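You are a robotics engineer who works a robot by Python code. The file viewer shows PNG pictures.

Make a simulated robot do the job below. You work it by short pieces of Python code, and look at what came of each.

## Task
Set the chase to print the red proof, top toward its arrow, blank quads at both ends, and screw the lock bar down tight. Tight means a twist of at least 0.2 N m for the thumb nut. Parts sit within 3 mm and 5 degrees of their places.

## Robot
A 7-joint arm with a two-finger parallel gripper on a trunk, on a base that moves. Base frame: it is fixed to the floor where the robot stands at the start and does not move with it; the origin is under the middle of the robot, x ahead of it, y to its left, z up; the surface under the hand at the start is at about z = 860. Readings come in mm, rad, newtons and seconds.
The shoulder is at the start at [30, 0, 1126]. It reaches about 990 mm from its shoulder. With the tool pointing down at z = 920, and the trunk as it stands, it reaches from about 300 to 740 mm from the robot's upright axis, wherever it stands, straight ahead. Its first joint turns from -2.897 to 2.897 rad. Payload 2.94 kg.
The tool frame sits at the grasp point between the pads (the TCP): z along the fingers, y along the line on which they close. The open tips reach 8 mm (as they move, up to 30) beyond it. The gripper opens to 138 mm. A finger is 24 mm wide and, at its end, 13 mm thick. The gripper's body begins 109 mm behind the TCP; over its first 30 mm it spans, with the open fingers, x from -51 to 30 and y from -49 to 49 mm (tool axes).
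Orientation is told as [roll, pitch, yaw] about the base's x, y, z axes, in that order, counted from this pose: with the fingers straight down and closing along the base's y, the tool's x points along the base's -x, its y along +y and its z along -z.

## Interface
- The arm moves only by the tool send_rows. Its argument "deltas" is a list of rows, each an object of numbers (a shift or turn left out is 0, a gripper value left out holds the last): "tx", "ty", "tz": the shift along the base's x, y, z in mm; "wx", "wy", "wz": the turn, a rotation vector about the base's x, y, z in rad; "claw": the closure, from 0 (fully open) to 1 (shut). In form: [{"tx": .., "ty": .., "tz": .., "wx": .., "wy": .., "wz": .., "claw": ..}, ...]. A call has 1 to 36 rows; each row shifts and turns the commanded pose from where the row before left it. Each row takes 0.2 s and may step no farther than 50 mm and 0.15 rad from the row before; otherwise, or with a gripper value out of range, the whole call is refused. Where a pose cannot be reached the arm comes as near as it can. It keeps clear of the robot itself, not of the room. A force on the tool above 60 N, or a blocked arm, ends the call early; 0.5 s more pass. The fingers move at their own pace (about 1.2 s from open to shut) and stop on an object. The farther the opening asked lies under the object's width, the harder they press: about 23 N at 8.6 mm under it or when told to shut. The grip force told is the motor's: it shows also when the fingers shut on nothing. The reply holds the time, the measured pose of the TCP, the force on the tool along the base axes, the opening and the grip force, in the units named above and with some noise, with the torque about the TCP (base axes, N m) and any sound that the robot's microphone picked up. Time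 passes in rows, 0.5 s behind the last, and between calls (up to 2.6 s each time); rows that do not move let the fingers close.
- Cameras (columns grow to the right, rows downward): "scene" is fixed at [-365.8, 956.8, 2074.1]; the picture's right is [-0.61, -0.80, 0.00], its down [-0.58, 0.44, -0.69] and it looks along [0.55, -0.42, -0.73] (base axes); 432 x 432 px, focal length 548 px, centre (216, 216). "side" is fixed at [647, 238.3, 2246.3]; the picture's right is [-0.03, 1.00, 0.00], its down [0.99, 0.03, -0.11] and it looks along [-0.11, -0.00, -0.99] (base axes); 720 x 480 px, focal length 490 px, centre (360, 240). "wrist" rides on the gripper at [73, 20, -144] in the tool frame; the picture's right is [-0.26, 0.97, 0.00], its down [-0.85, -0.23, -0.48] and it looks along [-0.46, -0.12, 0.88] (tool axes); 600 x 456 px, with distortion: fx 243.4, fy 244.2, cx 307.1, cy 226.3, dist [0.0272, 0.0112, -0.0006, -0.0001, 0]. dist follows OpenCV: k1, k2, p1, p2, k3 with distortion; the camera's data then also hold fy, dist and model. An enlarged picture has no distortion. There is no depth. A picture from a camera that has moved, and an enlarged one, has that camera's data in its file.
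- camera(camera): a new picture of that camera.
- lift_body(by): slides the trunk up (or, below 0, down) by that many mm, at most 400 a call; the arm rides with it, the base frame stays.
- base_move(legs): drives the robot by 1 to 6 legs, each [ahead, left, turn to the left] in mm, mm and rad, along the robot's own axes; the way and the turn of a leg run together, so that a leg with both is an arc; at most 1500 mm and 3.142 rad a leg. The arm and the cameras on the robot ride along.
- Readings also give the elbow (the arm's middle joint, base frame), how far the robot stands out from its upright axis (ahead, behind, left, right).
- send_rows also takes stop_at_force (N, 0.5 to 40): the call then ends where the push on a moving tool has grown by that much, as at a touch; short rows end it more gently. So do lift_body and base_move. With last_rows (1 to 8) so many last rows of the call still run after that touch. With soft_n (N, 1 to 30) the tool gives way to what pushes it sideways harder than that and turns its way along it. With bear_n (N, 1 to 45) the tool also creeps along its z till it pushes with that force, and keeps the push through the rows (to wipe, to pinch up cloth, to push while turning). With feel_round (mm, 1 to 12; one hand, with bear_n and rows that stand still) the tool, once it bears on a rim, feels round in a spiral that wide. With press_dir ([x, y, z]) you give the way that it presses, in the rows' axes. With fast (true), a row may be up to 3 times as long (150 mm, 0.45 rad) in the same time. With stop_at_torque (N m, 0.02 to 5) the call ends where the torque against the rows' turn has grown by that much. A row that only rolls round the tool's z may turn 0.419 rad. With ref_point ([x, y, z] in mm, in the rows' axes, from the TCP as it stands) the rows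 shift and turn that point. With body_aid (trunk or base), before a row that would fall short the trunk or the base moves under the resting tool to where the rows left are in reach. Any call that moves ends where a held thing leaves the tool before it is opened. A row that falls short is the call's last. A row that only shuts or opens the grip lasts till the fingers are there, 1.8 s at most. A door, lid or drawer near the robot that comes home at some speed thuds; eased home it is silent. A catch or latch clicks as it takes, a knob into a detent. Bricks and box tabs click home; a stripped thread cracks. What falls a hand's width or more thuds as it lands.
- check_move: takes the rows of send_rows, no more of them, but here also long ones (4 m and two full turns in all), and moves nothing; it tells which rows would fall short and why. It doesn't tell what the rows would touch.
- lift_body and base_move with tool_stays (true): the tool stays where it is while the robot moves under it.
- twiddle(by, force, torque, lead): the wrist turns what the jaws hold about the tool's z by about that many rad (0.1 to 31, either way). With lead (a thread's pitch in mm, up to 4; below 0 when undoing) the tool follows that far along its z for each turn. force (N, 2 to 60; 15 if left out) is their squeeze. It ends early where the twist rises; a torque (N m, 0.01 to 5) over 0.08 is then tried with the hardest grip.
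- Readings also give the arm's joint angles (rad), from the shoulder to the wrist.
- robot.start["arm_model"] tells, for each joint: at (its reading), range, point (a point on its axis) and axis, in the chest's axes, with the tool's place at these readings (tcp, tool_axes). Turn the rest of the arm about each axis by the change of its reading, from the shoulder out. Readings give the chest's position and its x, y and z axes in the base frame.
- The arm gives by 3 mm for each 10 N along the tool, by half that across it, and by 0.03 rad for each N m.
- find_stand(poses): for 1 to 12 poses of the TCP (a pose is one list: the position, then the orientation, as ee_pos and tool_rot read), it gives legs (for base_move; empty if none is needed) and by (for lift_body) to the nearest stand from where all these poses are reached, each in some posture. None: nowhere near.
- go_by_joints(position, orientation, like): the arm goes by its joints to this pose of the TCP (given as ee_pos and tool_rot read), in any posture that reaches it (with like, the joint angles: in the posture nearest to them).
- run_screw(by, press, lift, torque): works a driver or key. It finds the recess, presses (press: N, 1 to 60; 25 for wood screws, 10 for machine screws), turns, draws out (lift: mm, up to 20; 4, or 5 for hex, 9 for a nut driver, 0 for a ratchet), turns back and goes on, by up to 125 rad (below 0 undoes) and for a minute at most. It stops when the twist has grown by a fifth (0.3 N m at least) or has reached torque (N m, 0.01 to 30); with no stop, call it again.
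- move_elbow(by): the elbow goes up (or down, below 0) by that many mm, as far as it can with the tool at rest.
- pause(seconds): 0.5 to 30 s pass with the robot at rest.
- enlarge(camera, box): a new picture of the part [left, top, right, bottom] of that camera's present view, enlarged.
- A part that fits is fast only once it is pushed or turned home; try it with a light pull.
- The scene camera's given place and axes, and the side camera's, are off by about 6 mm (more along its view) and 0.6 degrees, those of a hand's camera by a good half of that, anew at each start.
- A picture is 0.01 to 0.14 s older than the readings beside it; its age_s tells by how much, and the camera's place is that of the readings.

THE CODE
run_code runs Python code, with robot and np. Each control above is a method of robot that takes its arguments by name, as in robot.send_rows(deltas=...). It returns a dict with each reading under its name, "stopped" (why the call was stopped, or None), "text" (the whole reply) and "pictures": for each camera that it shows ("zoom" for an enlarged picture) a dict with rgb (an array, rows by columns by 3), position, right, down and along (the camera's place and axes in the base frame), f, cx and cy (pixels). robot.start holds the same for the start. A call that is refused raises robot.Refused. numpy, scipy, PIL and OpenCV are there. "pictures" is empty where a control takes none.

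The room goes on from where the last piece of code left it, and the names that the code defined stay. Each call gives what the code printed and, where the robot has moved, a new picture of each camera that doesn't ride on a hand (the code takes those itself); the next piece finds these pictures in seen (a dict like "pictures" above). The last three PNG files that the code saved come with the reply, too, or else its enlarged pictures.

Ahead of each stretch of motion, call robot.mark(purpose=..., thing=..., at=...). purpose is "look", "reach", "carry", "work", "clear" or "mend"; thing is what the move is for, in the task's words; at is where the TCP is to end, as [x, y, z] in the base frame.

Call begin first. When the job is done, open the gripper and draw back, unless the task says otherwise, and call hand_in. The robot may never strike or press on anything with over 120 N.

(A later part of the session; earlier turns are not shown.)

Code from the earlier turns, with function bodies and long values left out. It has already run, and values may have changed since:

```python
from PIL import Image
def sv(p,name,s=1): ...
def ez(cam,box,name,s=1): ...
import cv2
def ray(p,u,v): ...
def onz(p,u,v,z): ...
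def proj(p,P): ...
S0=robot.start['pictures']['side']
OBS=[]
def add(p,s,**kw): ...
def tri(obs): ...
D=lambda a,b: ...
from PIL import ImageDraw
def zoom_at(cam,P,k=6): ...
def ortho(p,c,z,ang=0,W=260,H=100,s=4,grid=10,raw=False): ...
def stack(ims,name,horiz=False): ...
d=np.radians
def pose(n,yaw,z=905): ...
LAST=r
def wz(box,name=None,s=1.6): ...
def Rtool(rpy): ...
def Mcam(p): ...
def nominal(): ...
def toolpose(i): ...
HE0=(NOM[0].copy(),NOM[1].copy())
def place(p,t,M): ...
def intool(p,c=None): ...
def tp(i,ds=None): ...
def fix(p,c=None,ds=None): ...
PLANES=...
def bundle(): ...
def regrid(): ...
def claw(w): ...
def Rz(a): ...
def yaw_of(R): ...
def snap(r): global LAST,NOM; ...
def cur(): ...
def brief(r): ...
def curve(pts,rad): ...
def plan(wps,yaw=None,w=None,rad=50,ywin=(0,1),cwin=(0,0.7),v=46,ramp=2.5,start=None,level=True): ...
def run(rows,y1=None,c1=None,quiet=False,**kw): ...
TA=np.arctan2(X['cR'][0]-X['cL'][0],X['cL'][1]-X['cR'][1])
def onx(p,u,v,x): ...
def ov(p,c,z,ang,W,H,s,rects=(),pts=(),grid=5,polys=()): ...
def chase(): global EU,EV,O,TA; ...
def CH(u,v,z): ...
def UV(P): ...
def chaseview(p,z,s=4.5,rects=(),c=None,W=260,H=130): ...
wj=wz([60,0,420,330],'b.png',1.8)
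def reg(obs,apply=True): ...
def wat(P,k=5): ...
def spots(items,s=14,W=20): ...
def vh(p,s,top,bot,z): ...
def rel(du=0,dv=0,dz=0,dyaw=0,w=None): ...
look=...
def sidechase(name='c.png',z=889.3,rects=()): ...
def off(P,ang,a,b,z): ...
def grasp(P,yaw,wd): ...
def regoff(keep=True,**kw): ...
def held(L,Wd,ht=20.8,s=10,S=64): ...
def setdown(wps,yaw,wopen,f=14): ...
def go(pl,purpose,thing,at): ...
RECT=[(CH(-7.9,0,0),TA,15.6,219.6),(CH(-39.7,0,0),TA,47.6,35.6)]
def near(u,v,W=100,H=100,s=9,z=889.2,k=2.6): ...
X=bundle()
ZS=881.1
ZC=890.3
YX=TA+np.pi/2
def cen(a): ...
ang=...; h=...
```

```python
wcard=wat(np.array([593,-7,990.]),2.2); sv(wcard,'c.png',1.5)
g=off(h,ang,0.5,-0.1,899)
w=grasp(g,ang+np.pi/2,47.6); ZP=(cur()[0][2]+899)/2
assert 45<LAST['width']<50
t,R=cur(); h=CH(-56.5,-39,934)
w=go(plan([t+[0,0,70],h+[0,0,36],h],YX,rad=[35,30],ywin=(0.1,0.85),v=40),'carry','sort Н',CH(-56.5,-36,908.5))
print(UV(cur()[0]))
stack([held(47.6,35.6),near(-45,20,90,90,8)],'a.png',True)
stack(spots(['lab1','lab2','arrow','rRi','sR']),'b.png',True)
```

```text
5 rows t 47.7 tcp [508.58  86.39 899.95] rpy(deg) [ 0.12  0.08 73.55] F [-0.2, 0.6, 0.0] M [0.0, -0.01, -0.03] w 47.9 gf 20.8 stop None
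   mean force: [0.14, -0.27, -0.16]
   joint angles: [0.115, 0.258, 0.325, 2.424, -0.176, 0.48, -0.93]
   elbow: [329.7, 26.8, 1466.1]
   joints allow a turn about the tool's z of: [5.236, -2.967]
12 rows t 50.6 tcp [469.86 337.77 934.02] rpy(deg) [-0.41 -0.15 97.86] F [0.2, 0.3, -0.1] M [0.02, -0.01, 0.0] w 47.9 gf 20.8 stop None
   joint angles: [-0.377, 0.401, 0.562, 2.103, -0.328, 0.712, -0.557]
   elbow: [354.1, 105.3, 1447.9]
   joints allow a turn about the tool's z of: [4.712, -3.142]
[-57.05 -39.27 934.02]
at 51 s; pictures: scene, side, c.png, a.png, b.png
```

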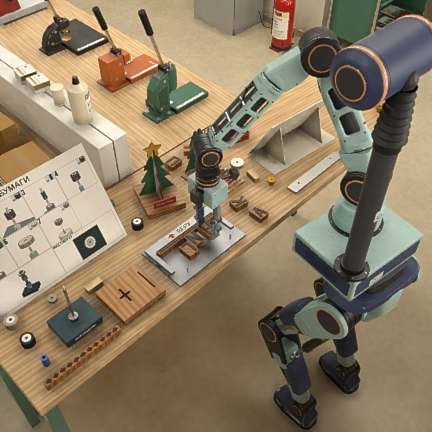

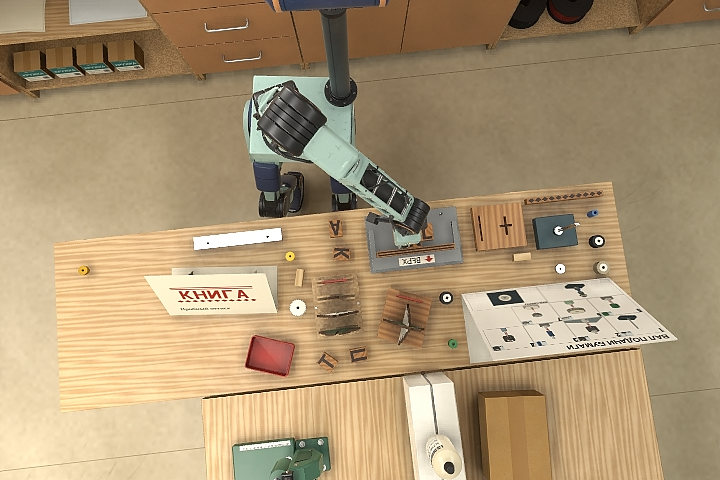

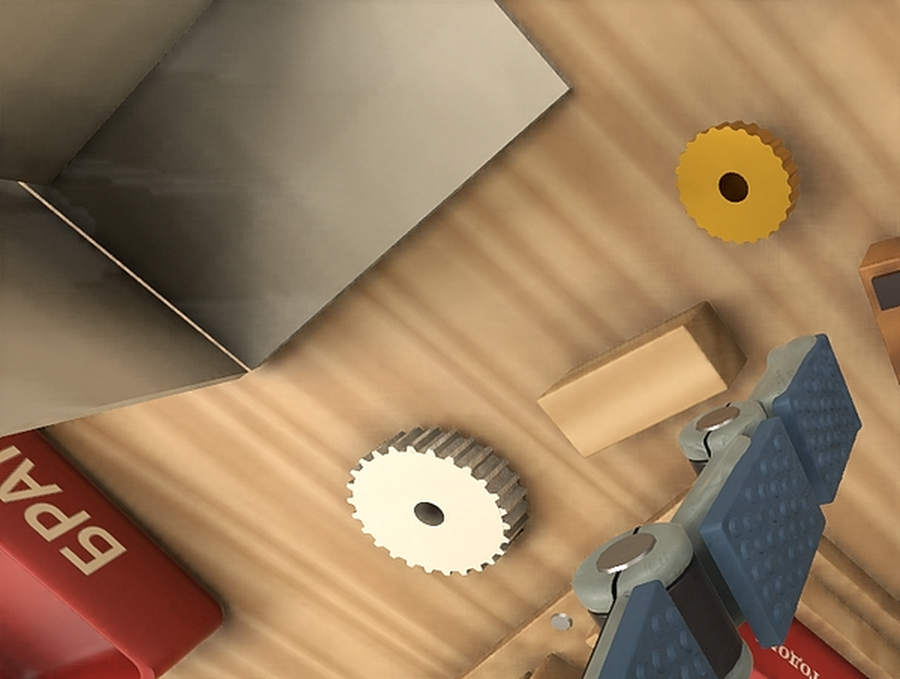

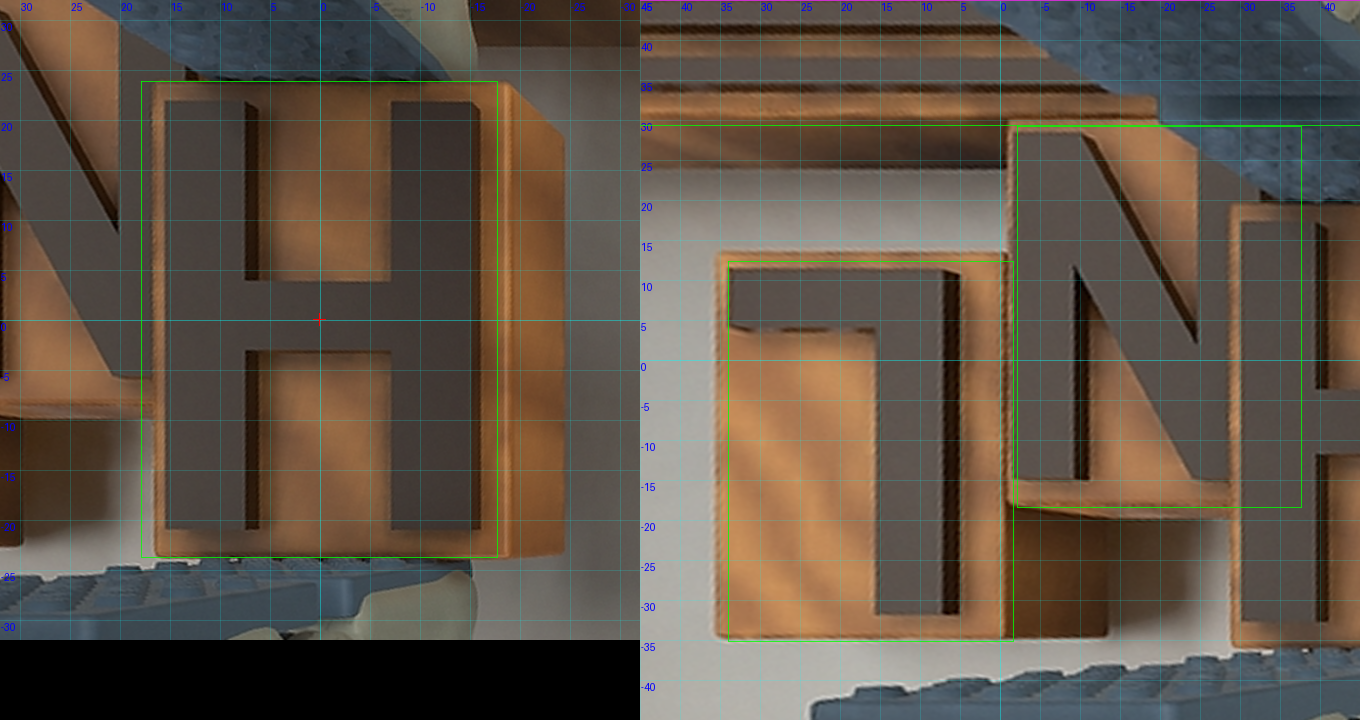

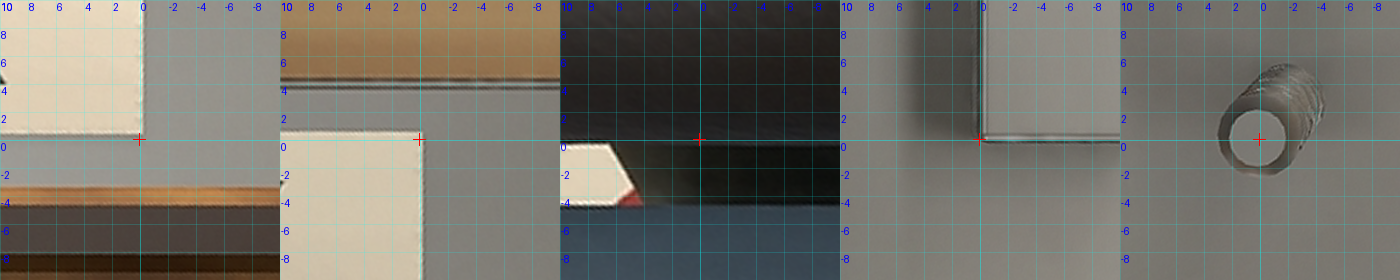

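```python
ZC=891.1; ZS=881.2
def held(L,Wd,top=881.2,s=10,S=64,dv=0):
    t,R=cur(); z=t[2]-ZP+top; c=t+R[:,2]*(t[2]-z)
    return ov(wat(c,3.5),c,z,TA,S,S,s,[(c+dv*EV,TA,L,Wd)],[c],5)
def near(u,v,W=100,H=100,s=9,z=891.1,k=2.6): return ov(wat(CH(u,v,z),k),CH(u,v,0),z,TA,W,H,s,RECT,[],5,[[CH(-80,111.5,0),CH(0,111.5,0),CH(0,-111.5,0),CH(-80,-111.5,0)]])
regoff(lab1=(0.4,-0.2),lab2=(0.6,-0.2),rRi=(-0.1,0.0),sR=(0.1,0.2))
if setdown([CH(-56.5,-38,ZP+12),CH(-56.5,-35.2,ZP+11),CH(-56.5,-35.1,ZP+9.7)],YX,52):
    RECT.append((CH(-56.5,-36.1,0),TA,47.6,35.6))
    t,R=cur(); h,ang=cen('K'); h[2]=930
    w=go(plan([t+[0,0,60],h+[0,0,36],h],ang,62,rad=[28,28],ywin=(0.13,0.9),cwin=(0.14,0.5),v=40),'reach','sort К',[h[0],h[1],899])
    look(h,ZS,ang-np.pi/2,47.6,35.6); sidechase(z=ZC,rects=RECT)
```

```text
reg [-0.24  0.01 -0.47] [0.21 0.31 3.35] max res 2.235871395173108
tcp in chase [-57.28 -39.23 933.56] yaw-TA 90.17308482646993
8 rows t 52.3 tcp [470.07 341.75 910.31] rpy(deg) [ 0.01 -0.02 98.05] F [-0.3, -0.5, 0.6] M [-0.04, 0.0, 0.01] w 47.9 gf 20.9 stop None
   joint angles: [-0.414, 0.466, 0.531, 2.094, -0.372, 0.672, -0.52]
   elbow: [369.0, 120.1, 1436.1]
   joints allow a turn about the tool's z of: [4.712, -3.142]
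  at [-56.3  -35.35 910.31]
  open 51.7 [-1.0, 0.4, -0.1] [-56.67 -34.52 909.51]
17 rows t 56.7 tcp [527.21 176.58 929.44] rpy(deg) [ 0.24  0.01 -1.89] F [-0.6, 0.9, -0.4] M [0.04, 0.0, 0.03] w 62.1 gf 0.1 stop None
   joint angles: [-0.25, 0.26, 0.192, 2.269, -0.08, 0.618, 0.534]
   elbow: [324.6, 69.9, 1465.1]
   joints allow a turn about the tool's z of: [3.491, -4.538]
at 57 s; pictures: scene, side, a.png, c.png
```

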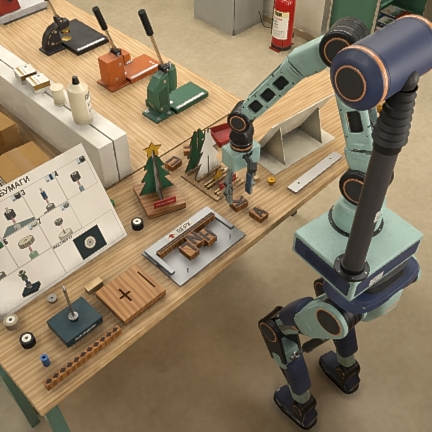

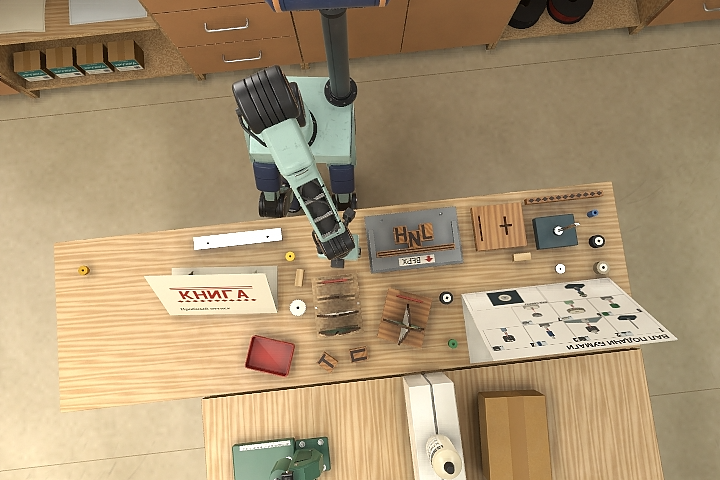

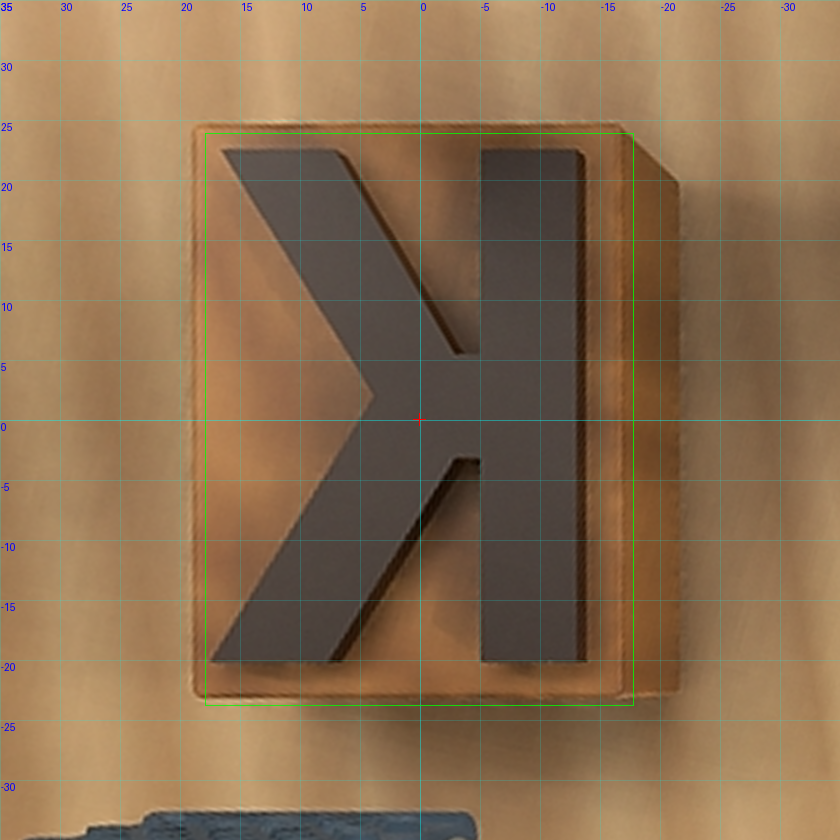

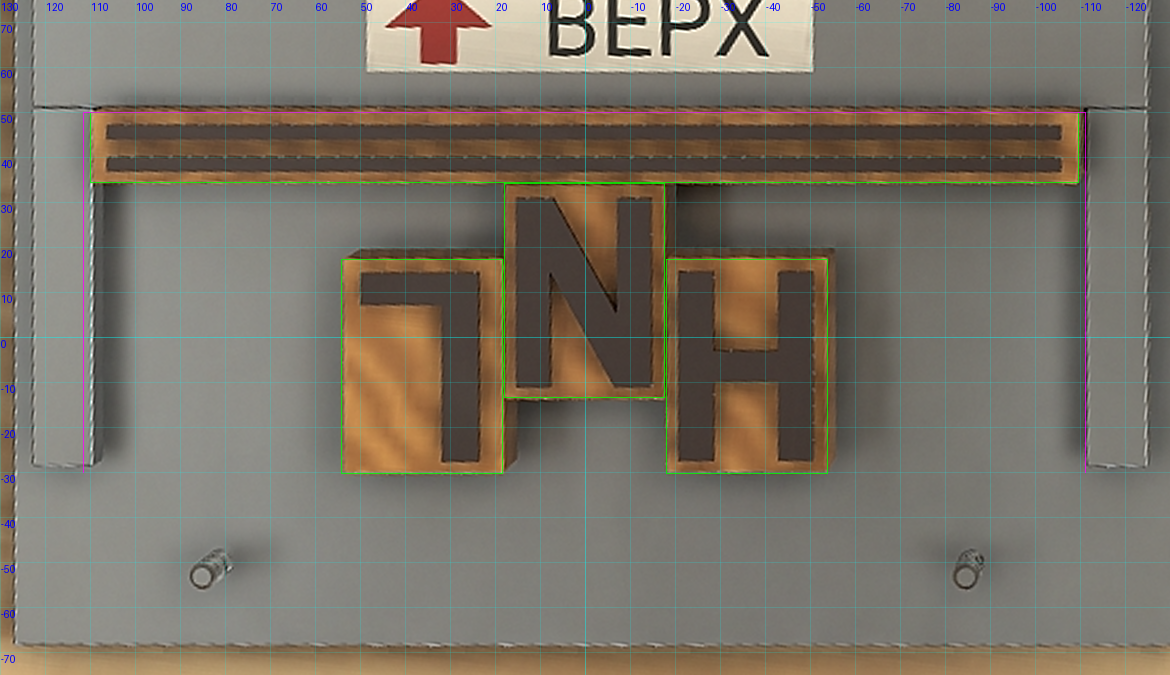

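```python
g=off(h,ang-np.pi/2,0.7,1.0,899)
w=grasp(g,ang,47.6); ZP=(cur()[0][2]+899)/2
assert 45<LAST['width']<50
t,R=cur(); h=CH(-56.5,-75,934)
w=go(plan([t+[0,0,66],h+[0,0,32],h],YX,rad=[30,26],ywin=(0.1,0.88),v=40),'carry','sort К',CH(-56.5,-72,909))
print(UV(cur()[0]))
stack([held(47.6,35.6),near(-50,-20,90,90,8)],'a.png',True)
stack(spots([CH(0,-118,879.9),'lab2','rRo','rRi','sR']),'b.png',True)
zc=robot.enlarge(camera='scene',box=[235,85,345,195])['pictures']['zoom']; zc['cam']='scene'
zs=zoom_at('side',[620,30,940],5); stack([Image.fromarray(zc['rgb']).resize((720,720),Image.LANCZOS),Image.fromarray(zs['rgb']).resize((1080,720),Image.LANCZOS)],'c.png',True)
```

```text
5 rows t 58.4 tcp [528.15 175.29 898.97] rpy(deg) [ 0.14 -0.02 -1.87] F [-0.6, 0.2, 0.2] M [-0.03, -0.02, 0.04] w 47.9 gf 20.5 stop None
   mean force: [-0.01, -0.28, 0.09]
   joint angles: [-0.264, 0.335, 0.175, 2.286, -0.11, 0.527, 0.555]
   elbow: [345.3, 75.5, 1456.2]
   joints allow a turn about the tool's z of: [3.491, -4.538]
16 rows t 62.0 tcp [473.94 302.03 934.42] rpy(deg) [-0.15 -0.1  97.42] F [-1.0, -0.6, -0.9] M [0.02, 0.0, -0.01] w 47.9 gf 20.9 stop None
   joint angles: [-0.316, 0.342, 0.534, 2.176, -0.274, 0.681, -0.663]
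   elbow: [338.7, 90.0, 1456.1]
   joints allow a turn about the tool's z of: [4.887, -3.142]
[-57.9  -75.23 934.42]
at 62 s; pictures: scene, side, a.png, b.png, c.png
```

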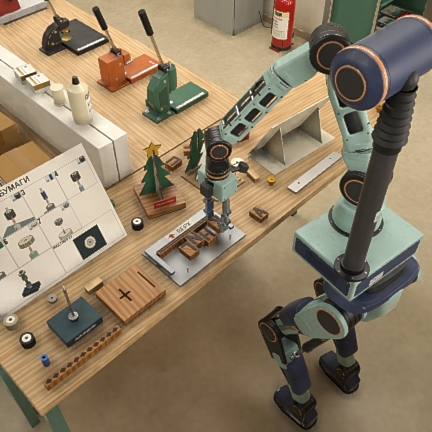

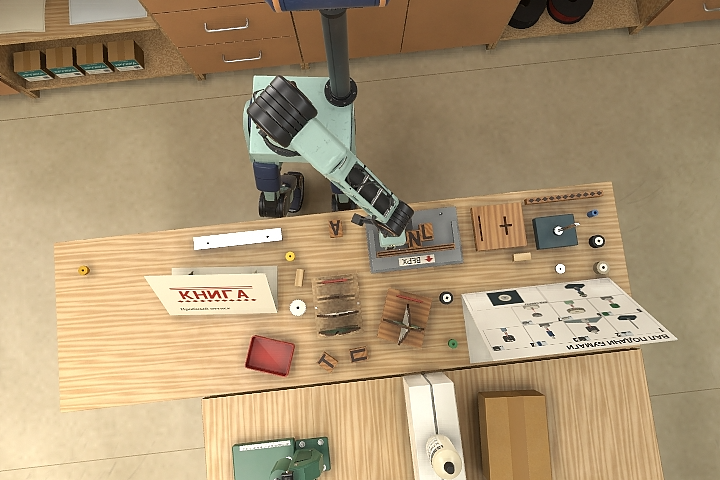

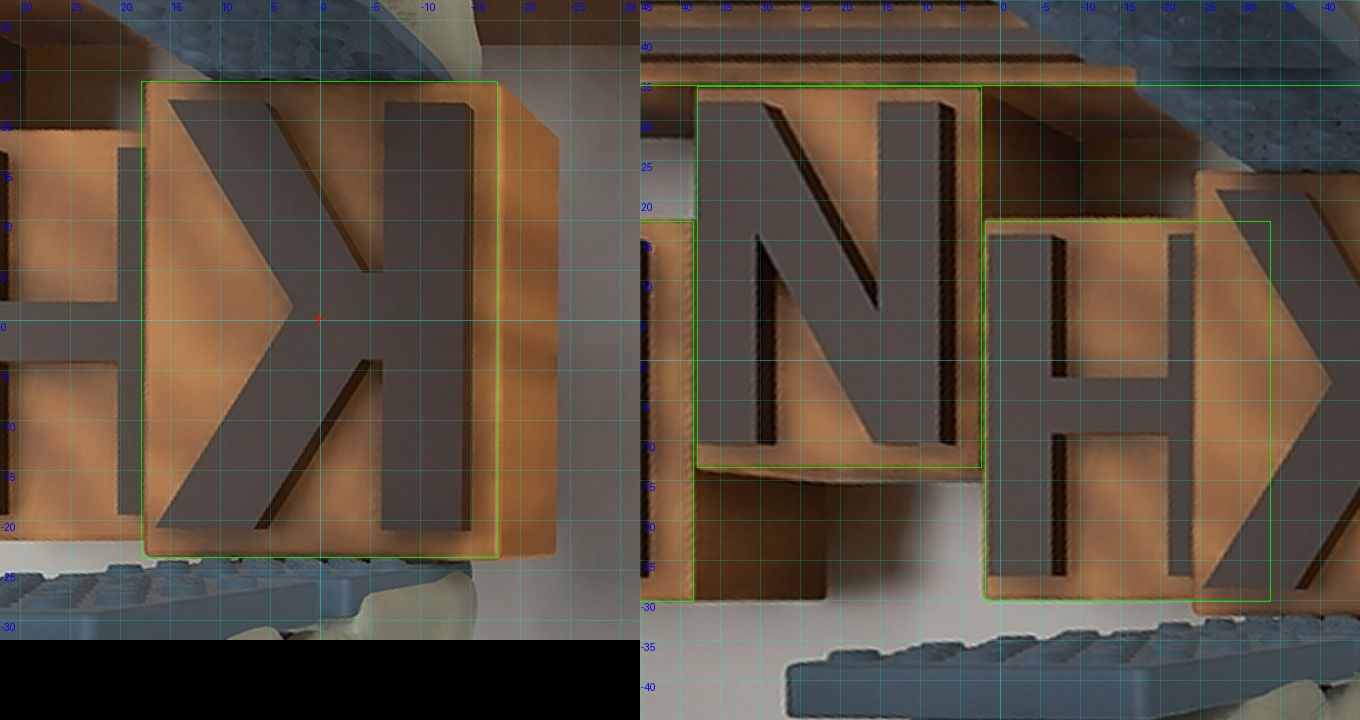

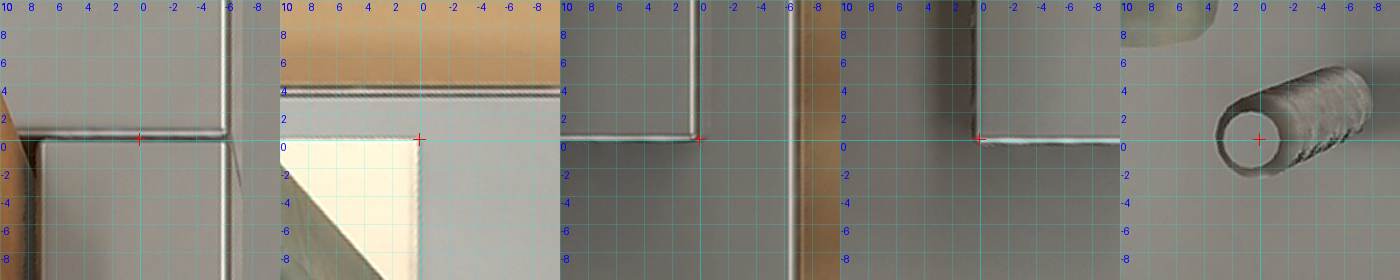

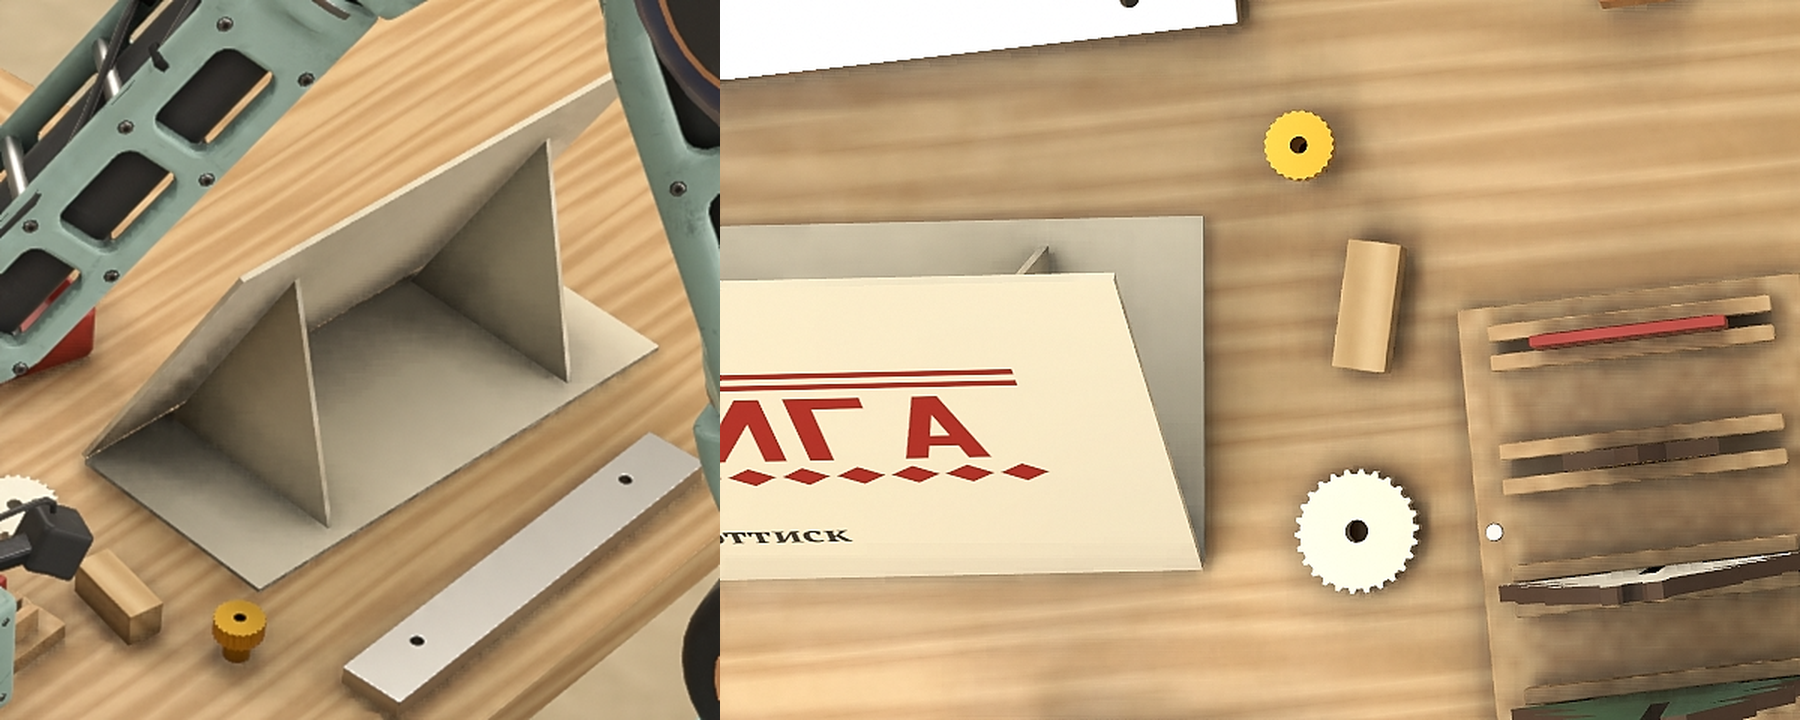

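```python
zs['cam']='side'
cc=tri([(fix(zc),243*0.6,282*0.6),(fix(zs),395/1.5,273/1.5)]); print('card corner',cc)
regoff(lab2=(0.1,0.1),rRo=(0,0.3),rRi=(-0.2,0.3),sR=(0.0,0.6))
assert cc[2]<1022 and cc[1]<0
if setdown([CH(-56.5,-74.3,ZP+12),CH(-56.5,-72.0,ZP+11),CH(-56.5,-71.9,ZP+9.7)],YX,52):
    RECT.append((CH(-56.5,-72.1,0),TA,47.6,35.6))
    t,R=cur(); c,ang=cen('q1'); h=off(c,ang,0,-3.5,930)
    w=go(plan([t+[0,0,62],h+[0,0,40],h],ang+np.pi/2,60,rad=[32,30],ywin=(0.13,0.8),cwin=(0.14,0.5),v=40),'reach','blank quad',[h[0],h[1],900])
    look(c,879.2,ang,47.6,19.6); sidechase(z=ZC,rects=RECT)
    sv(zoom_at('scene',[590,20,1000],4),'b.png',2)
```

```text
card corner [ 593.49   -4.03 1036.62]
reg [-0.02 -0.3  -0.23] [ 0.57 -0.96  1.91] max res 1.726116507616382
tcp in chase [-57.96 -75.52 934.19] yaw-TA 89.65361077443414
Traceback (most recent call last):
  File "code37", line 5, in <module>
    assert cc[2]<1022 and cc[1]<0
           ^^^^^^^^^^^^^^^^^^^^^^
AssertionError
at 62 s; pictures: 213_zoom.png, 214_zoom.png, 215_zoom.png
```

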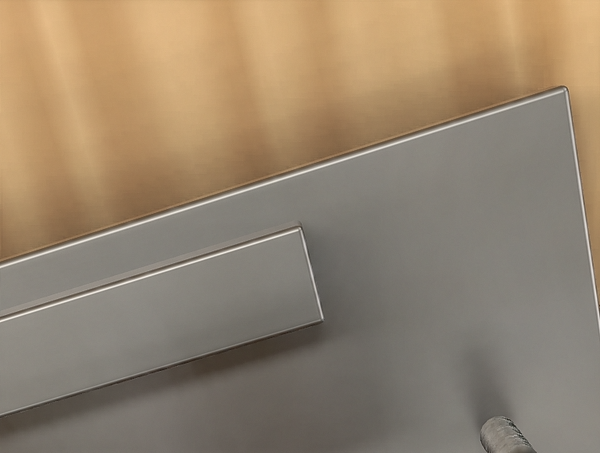

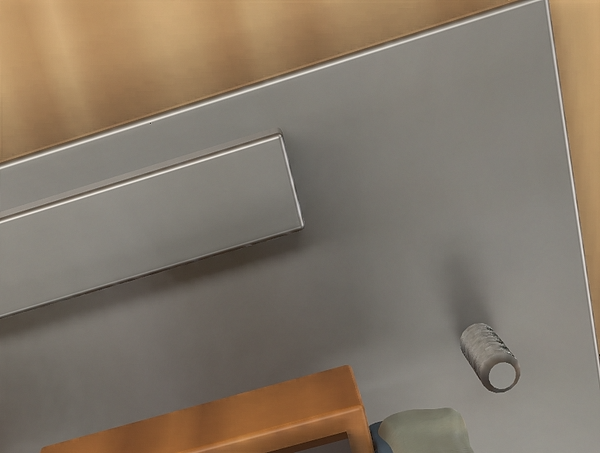

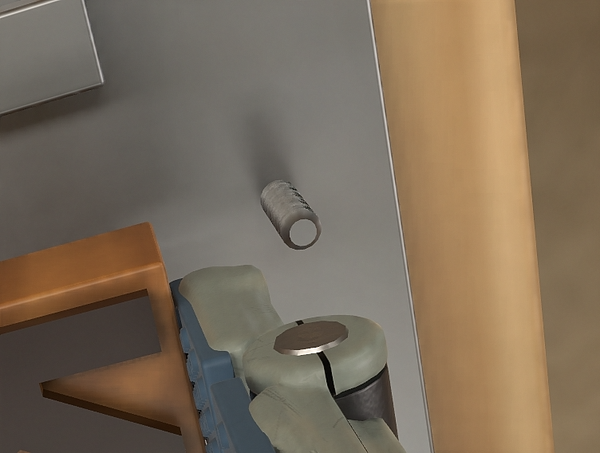

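```python
t,R=cur(); pc=t+R@[78,22,-155]
ha=zoom_at('side',pc,8); hb=zoom_at('scene',pc,7)
def mark_pts(p,pts,s):
    im=Image.fromarray(p['rgb']); im=im.resize((int(im.width*s),int(im.height*s)),Image.LANCZOS); dr=ImageDraw.Draw(im)
    for a,b in pts:
        dr.line([tuple(proj(fix(p),a)*s),tuple(proj(fix(p),b)*s)],fill=(0,255,0))
    return im
import itertools
def boxedges(c,M,lo,hi):
    cs=[np.array(k) for k in itertools.product((0,1),repeat=3)]; f=lambda k:c+M@np.where(k,hi,lo)
    return [(f(a),f(b)) for a,b in itertools.combinations(cs,2) if np.abs(a-b).sum()==1]
E=boxedges(t+R@HE0[0],R@HE0[1],[-13,-13,-27],[13,13,-2])
stack([mark_pts(ha,E,1.4),mark_pts(hb,E,1.55)],'a.png',True)
now=robot.camera(camera='side')['pictures']['side']['rgb'].astype(float); df=np.abs(cv2.GaussianBlur(now,(3,3),0)-cv2.GaussianBlur(S0['rgb'].astype(float),(3,3),0)).max(2)
Image.fromarray(np.clip(df*4,0,255).astype(np.uint8)).resize((1080,720)).save('b.png')
```

```text
at 62 s; pictures: a.png, b.png
```

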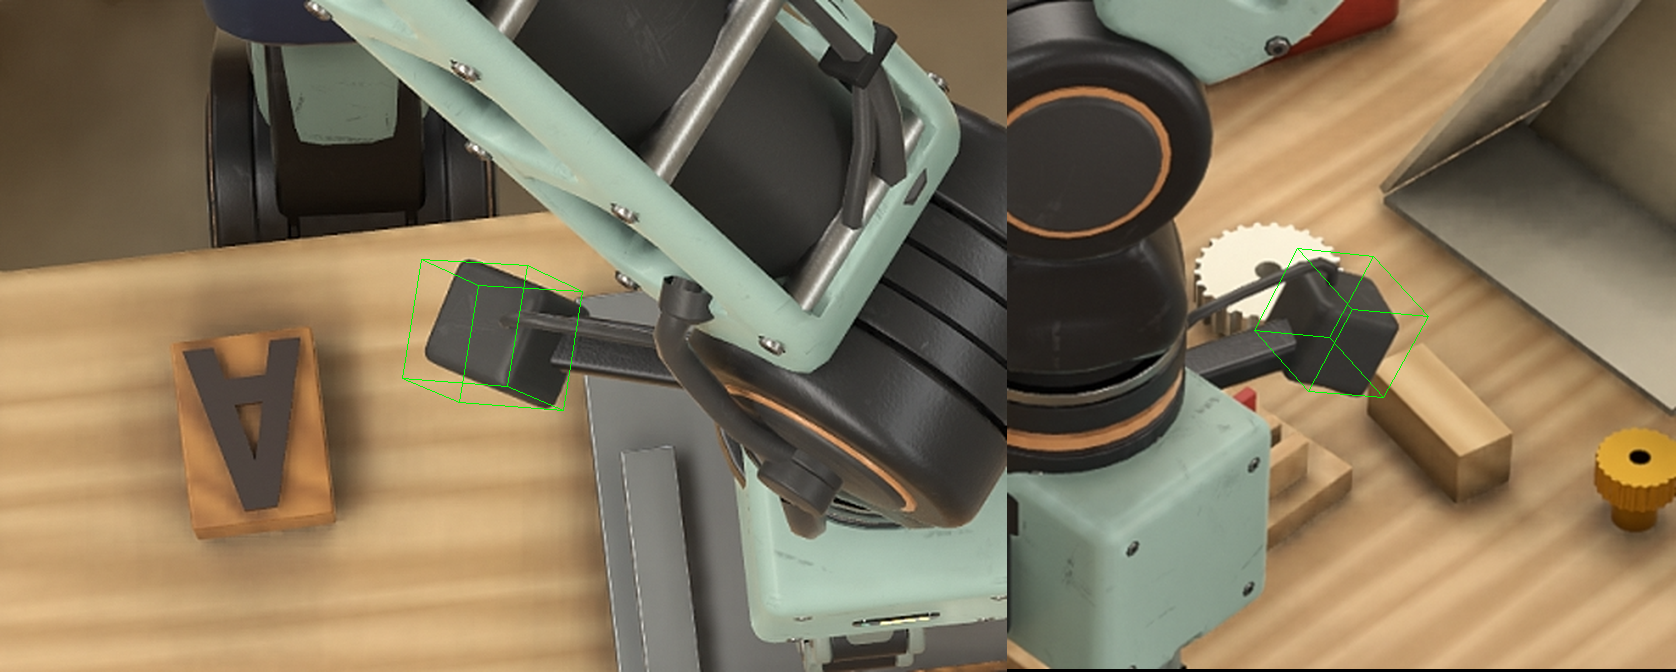

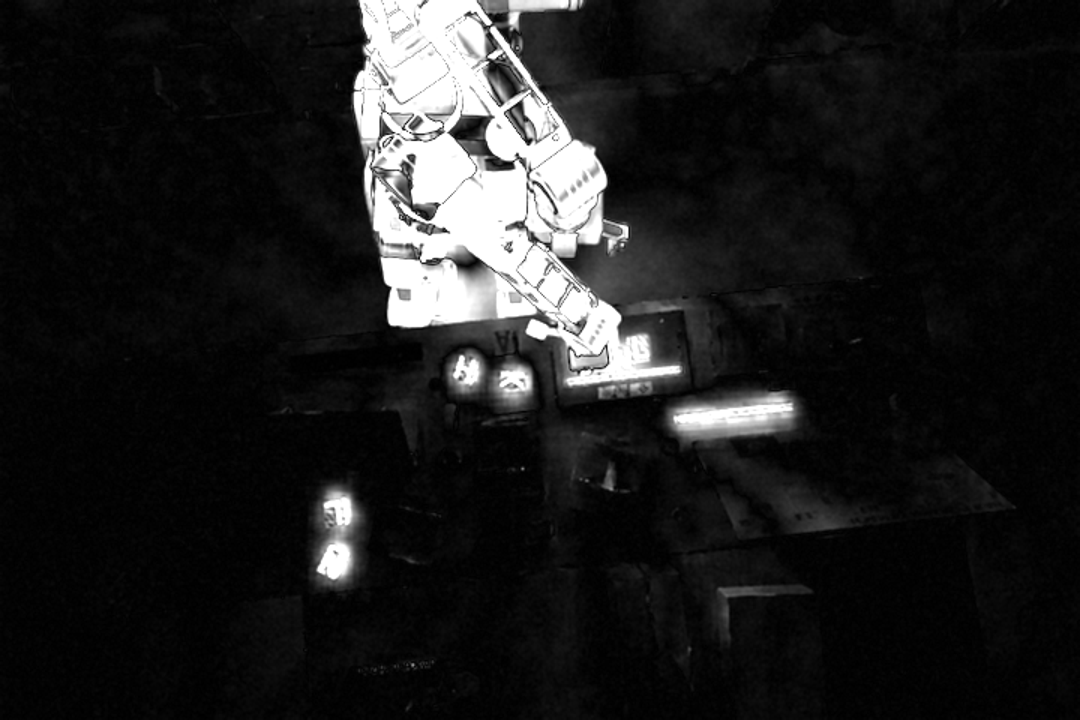

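```python
if setdown([CH(-56.5,-74.3,ZP+12),CH(-56.5,-72.0,ZP+11),CH(-56.5,-71.9,ZP+9.7)],YX,52):
    RECT.append((CH(-56.5,-72.1,0),TA,47.6,35.6))
    t,R=cur(); c,ang=cen('q1'); h=off(c,ang,0,-3.5,930)
    w=go(plan([t+[0,0,62],h+[0,0,40],h],ang+np.pi/2,60,rad=[32,30],ywin=(0.13,0.8),cwin=(0.14,0.5),v=40),'reach','blank quad',[h[0],h[1],900])
    look(c,879.2,ang,47.6,19.6); sidechase(z=ZC,rects=RECT)
    sv(zoom_at('scene',[590,20,1000],4),'b.png',2)
```

```text
8 rows t 63.8 tcp [474.93 306.84 910.07] rpy(deg) [ 0.19  0.28 97.9 ] F [-0.3, -0.5, 1.4] M [0.0, -0.01, 0.0] w 47.9 gf 20.8 stop None
   joint angles: [-0.337, 0.421, 0.527, 2.168, -0.353, 0.641, -0.597]
   elbow: [364.3, 102.1, 1445.8]
   joints allow a turn about the tool's z of: [4.887, -3.142]
  at [-56.27 -70.6  910.07]
  open 51.5 [-1.2, 0.4, 0.6] [-56.58 -70.59 910.32]
12 rows t 67.2 tcp [595.41  55.   928.73] rpy(deg) [-0.19  0.1  84.67] F [-0.1, 0.3, 0.1] M [0.01, 0.0, 0.02] w 59.9 gf 0.1 stop None
   joint angles: [0.237, 0.354, 0.347, 2.147, -0.195, 0.667, -1.236]
   elbow: [358.2, 5.0, 1456.2]
   joints allow a turn about the tool's z of: [5.411, -2.618]
at 67 s; pictures: scene, side, a.png, c.png, b.png
```

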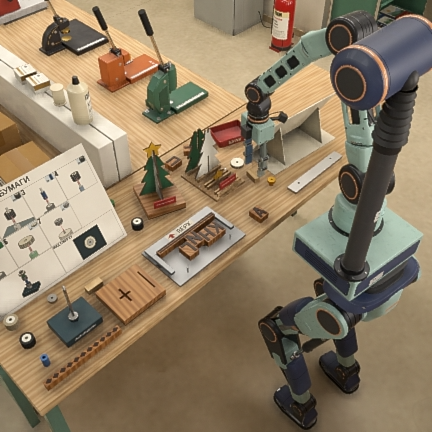

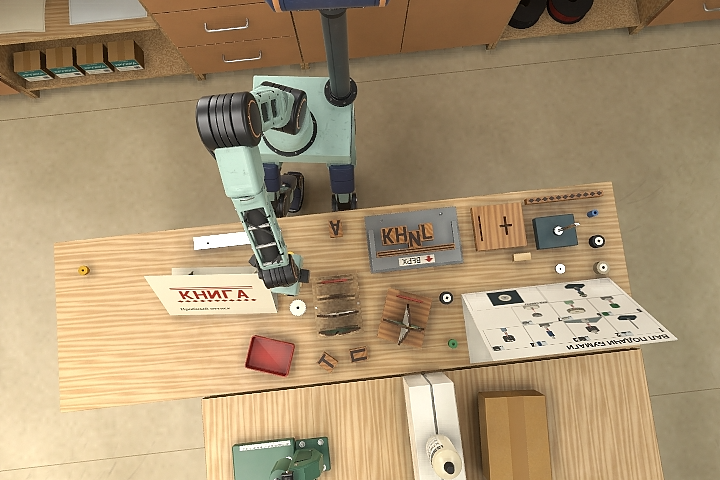

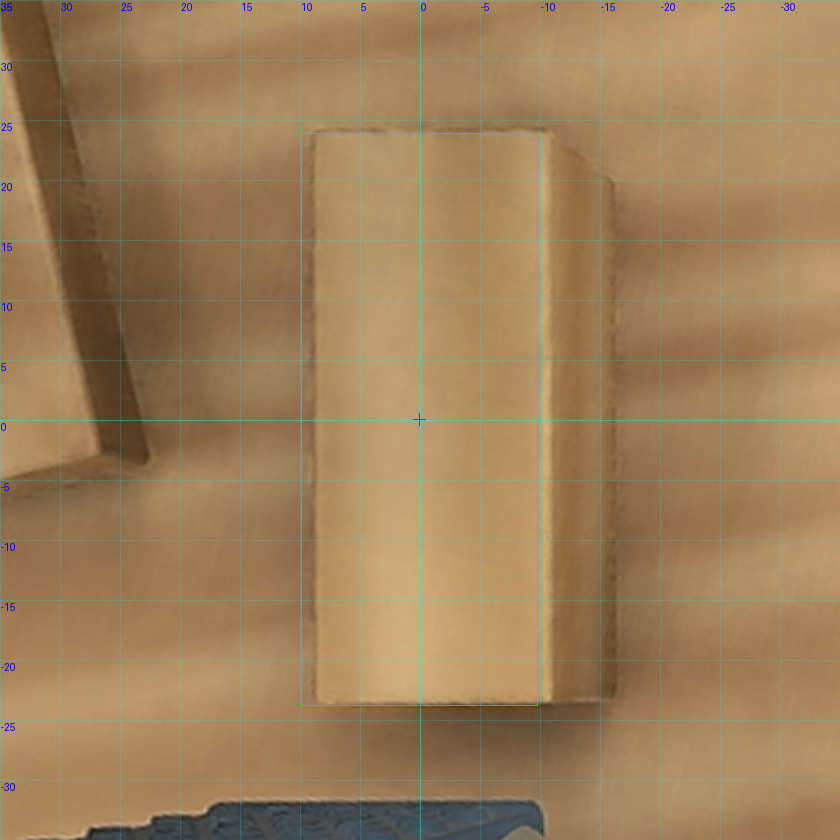

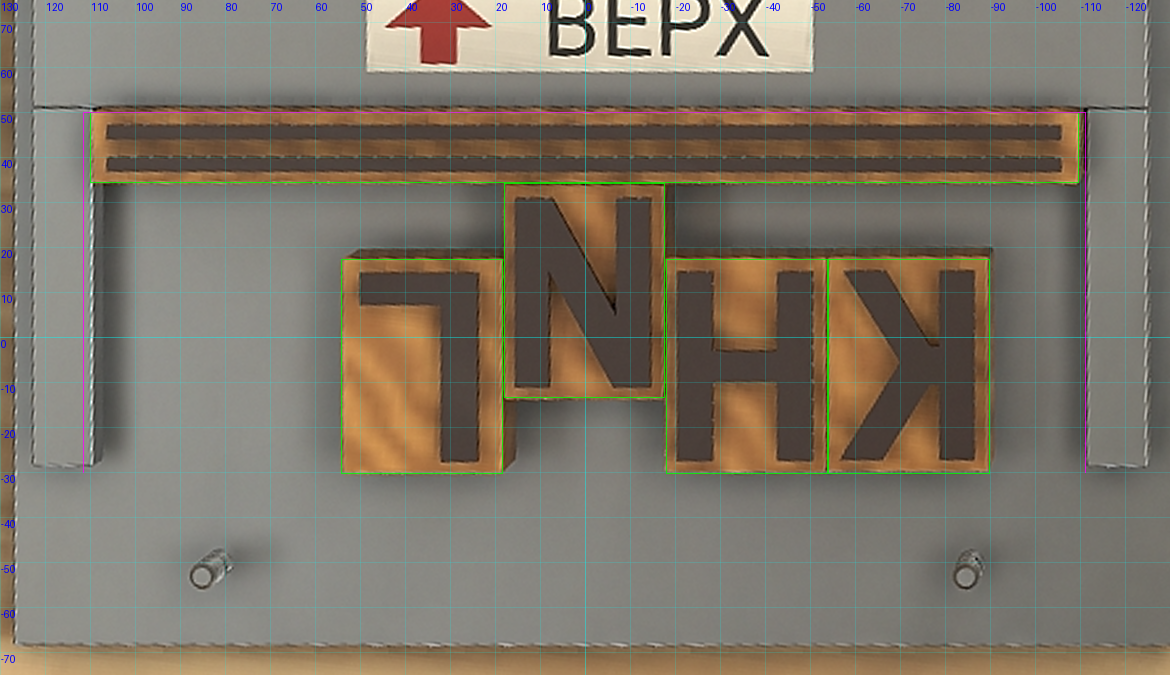

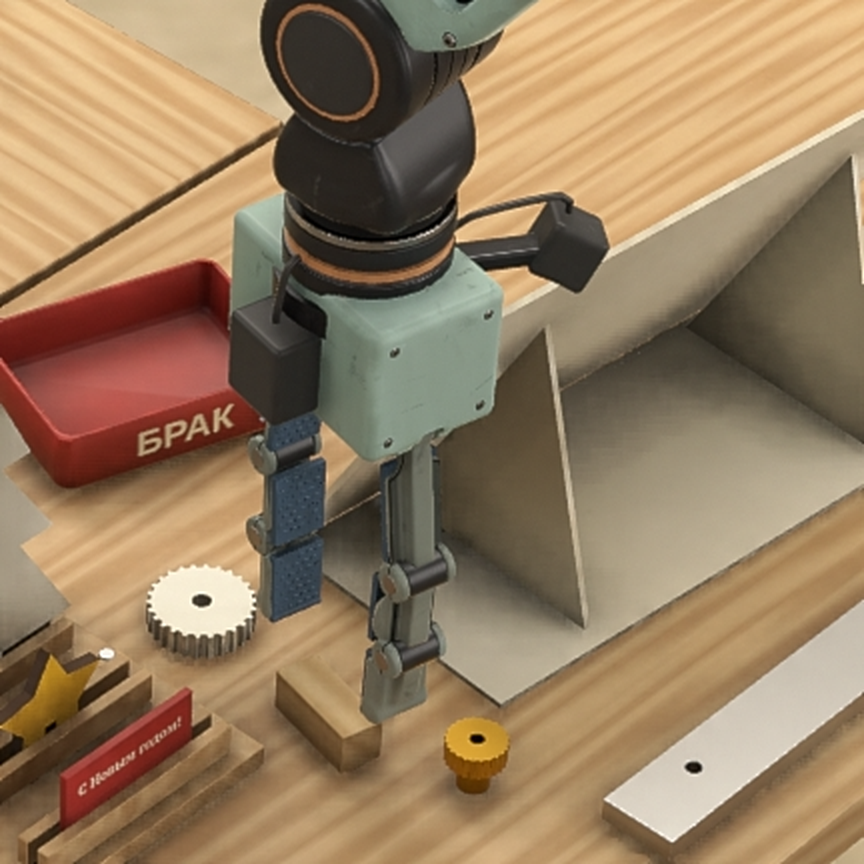

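```python
g=off(c,ang,0.35,-4.3,900)
w=grasp(g,ang+np.pi/2+d(0.2),47.6); ZP=(cur()[0][2]+900)/2
assert 45<LAST['width']<50 and np.linalg.norm(LAST['wrist_force'])<4
t,R=cur(); h=CH(-56.5,-104,931)
w=go(plan([t+[0,0,72],h+[0,0,38],h],YX,rad=[32,28],ywin=(0.2,0.88),v=40),'carry','blank quad',CH(-56.5,-103.5,910))
print(UV(cur()[0]))
stack([held(47.6,19.6,879.2,dv=3.3),near(-50,-70,100,90,8)],'a.png',True)
stack(spots([CH(0,-118,879.9),'pNR','rRo','rRi','sR']),'b.png',True)
```

```text
5 rows t 68.8 tcp [597.17  55.97 899.16] rpy(deg) [-0.   -0.04 84.17] F [-0.5, 0.0, 0.4] M [-0.01, -0.04, 0.05] w 48.0 gf 20.8 stop None
   mean force: [0.12, -0.02, 0.06]
   joint angles: [0.211, 0.424, 0.319, 2.152, -0.234, 0.597, -1.194]
   elbow: [380.3, 2.1, 1439.2]
   joints allow a turn about the tool's z of: [5.411, -2.618]
11 rows t 71.5 tcp [479.44 273.47 932.5 ] rpy(deg) [ 0.29 -0.01 98.04] F [0.4, -0.3, -1.6] M [0.0, 0.07, 0.01] w 48.0 gf 20.5 stop None
   joint angles: [-0.225, 0.323, 0.555, 2.222, -0.272, 0.665, -0.737]
   elbow: [337.2, 80.8, 1460.7]
   joints allow a turn about the tool's z of: [5.061, -2.967]
[ -56.37 -104.28  932.5 ]
at 71 s; pictures: scene, side, a.png, b.png
```

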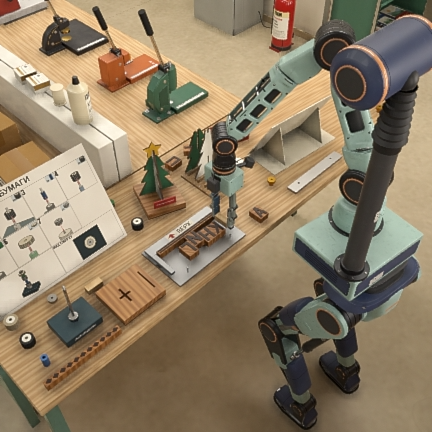

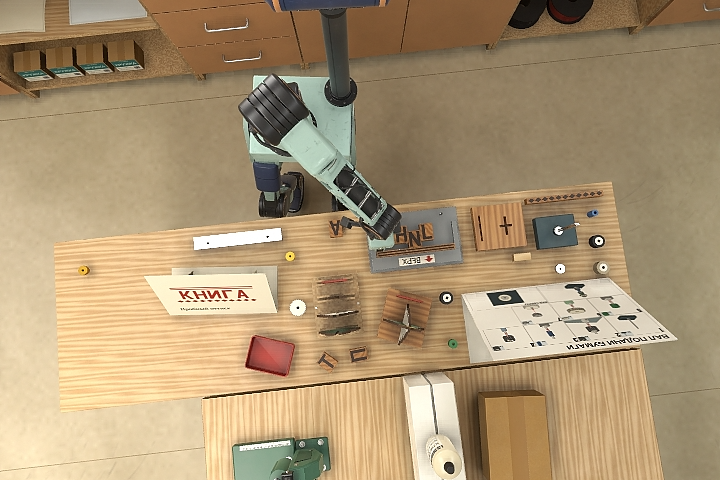

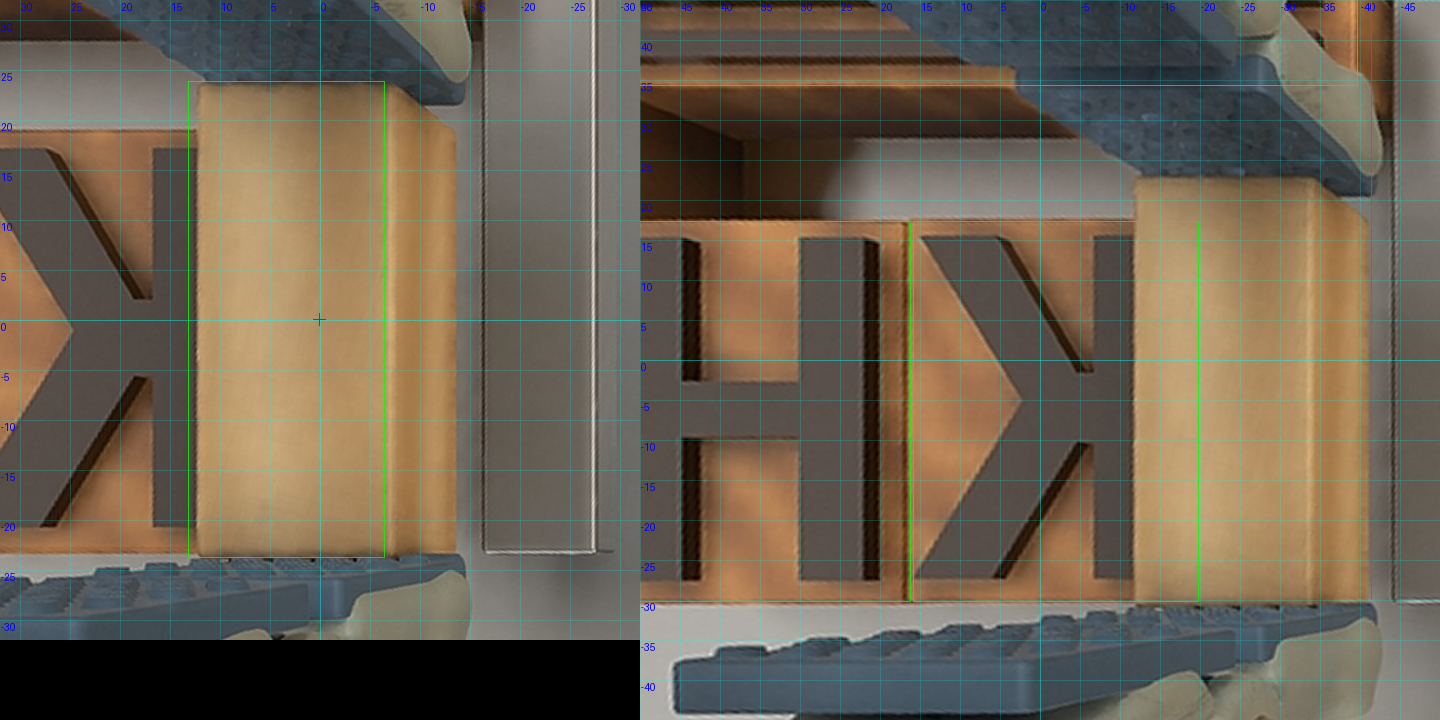

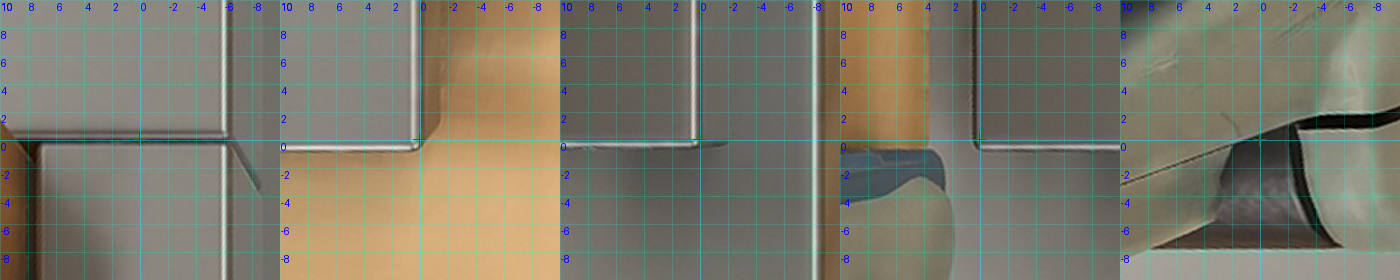

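```python
if setdown([CH(-56.7,-104.1,ZP+27.5),CH(-56.7,-102.2,ZP+24.5),CH(-56.7,-102.2,ZP+9.7)],YX,52,f=8):
    RECT[-1]=(CH(-56.5,-71.6,0),TA,47.6,35.6); RECT.append((CH(-56.5,-100,0),TA,47.6,19.6))
    t,R=cur(); h,ang=cen('A'); h[2]=930
    w=go(plan([t+[0,0,52],h+[0,0,28],h],ang+np.pi/2,62,rad=[24,22],ywin=(0.13,0.8),cwin=(0.2,0.5),v=36),'reach','sort А',[h[0],h[1],899])
    look(h,ZS,ang,47.6,35.6); sidechase(z=ZC,rects=RECT)
```

```text
7 rows t 73.0 tcp [479.21 275.87 910.59] rpy(deg) [-0.33 -0.18 97.99] F [-2.5, 0.6, 6.2] M [-0.03, -0.06, -0.04] w 48.0 gf 20.6 stop None
   joint angles: [-0.267, 0.372, 0.52, 2.236, -0.328, 0.597, -0.679]
   elbow: [352.2, 84.1, 1451.8]
   joints allow a turn about the tool's z of: [5.061, -2.967]
  at [ -56.26 -101.86  910.59]
  open 51.9 [0.2, 0.6, -0.7] [ -56.3  -101.75  910.68]
8 rows t 76.1 tcp [454.42 157.34 928.62] rpy(deg) [ 0.1  -0.01 98.49] F [-0.6, 0.2, -0.6] M [0.01, -0.04, -0.03] w 62.2 gf 0.0 stop None
   joint angles: [0.035, 0.12, 0.524, 2.492, -0.112, 0.55, -1.14]
   elbow: [276.2, 45.6, 1482.2]
   joints allow a turn about the tool's z of: [4.189, -2.967]
at 76 s; pictures: scene, side, a.png, c.png
```

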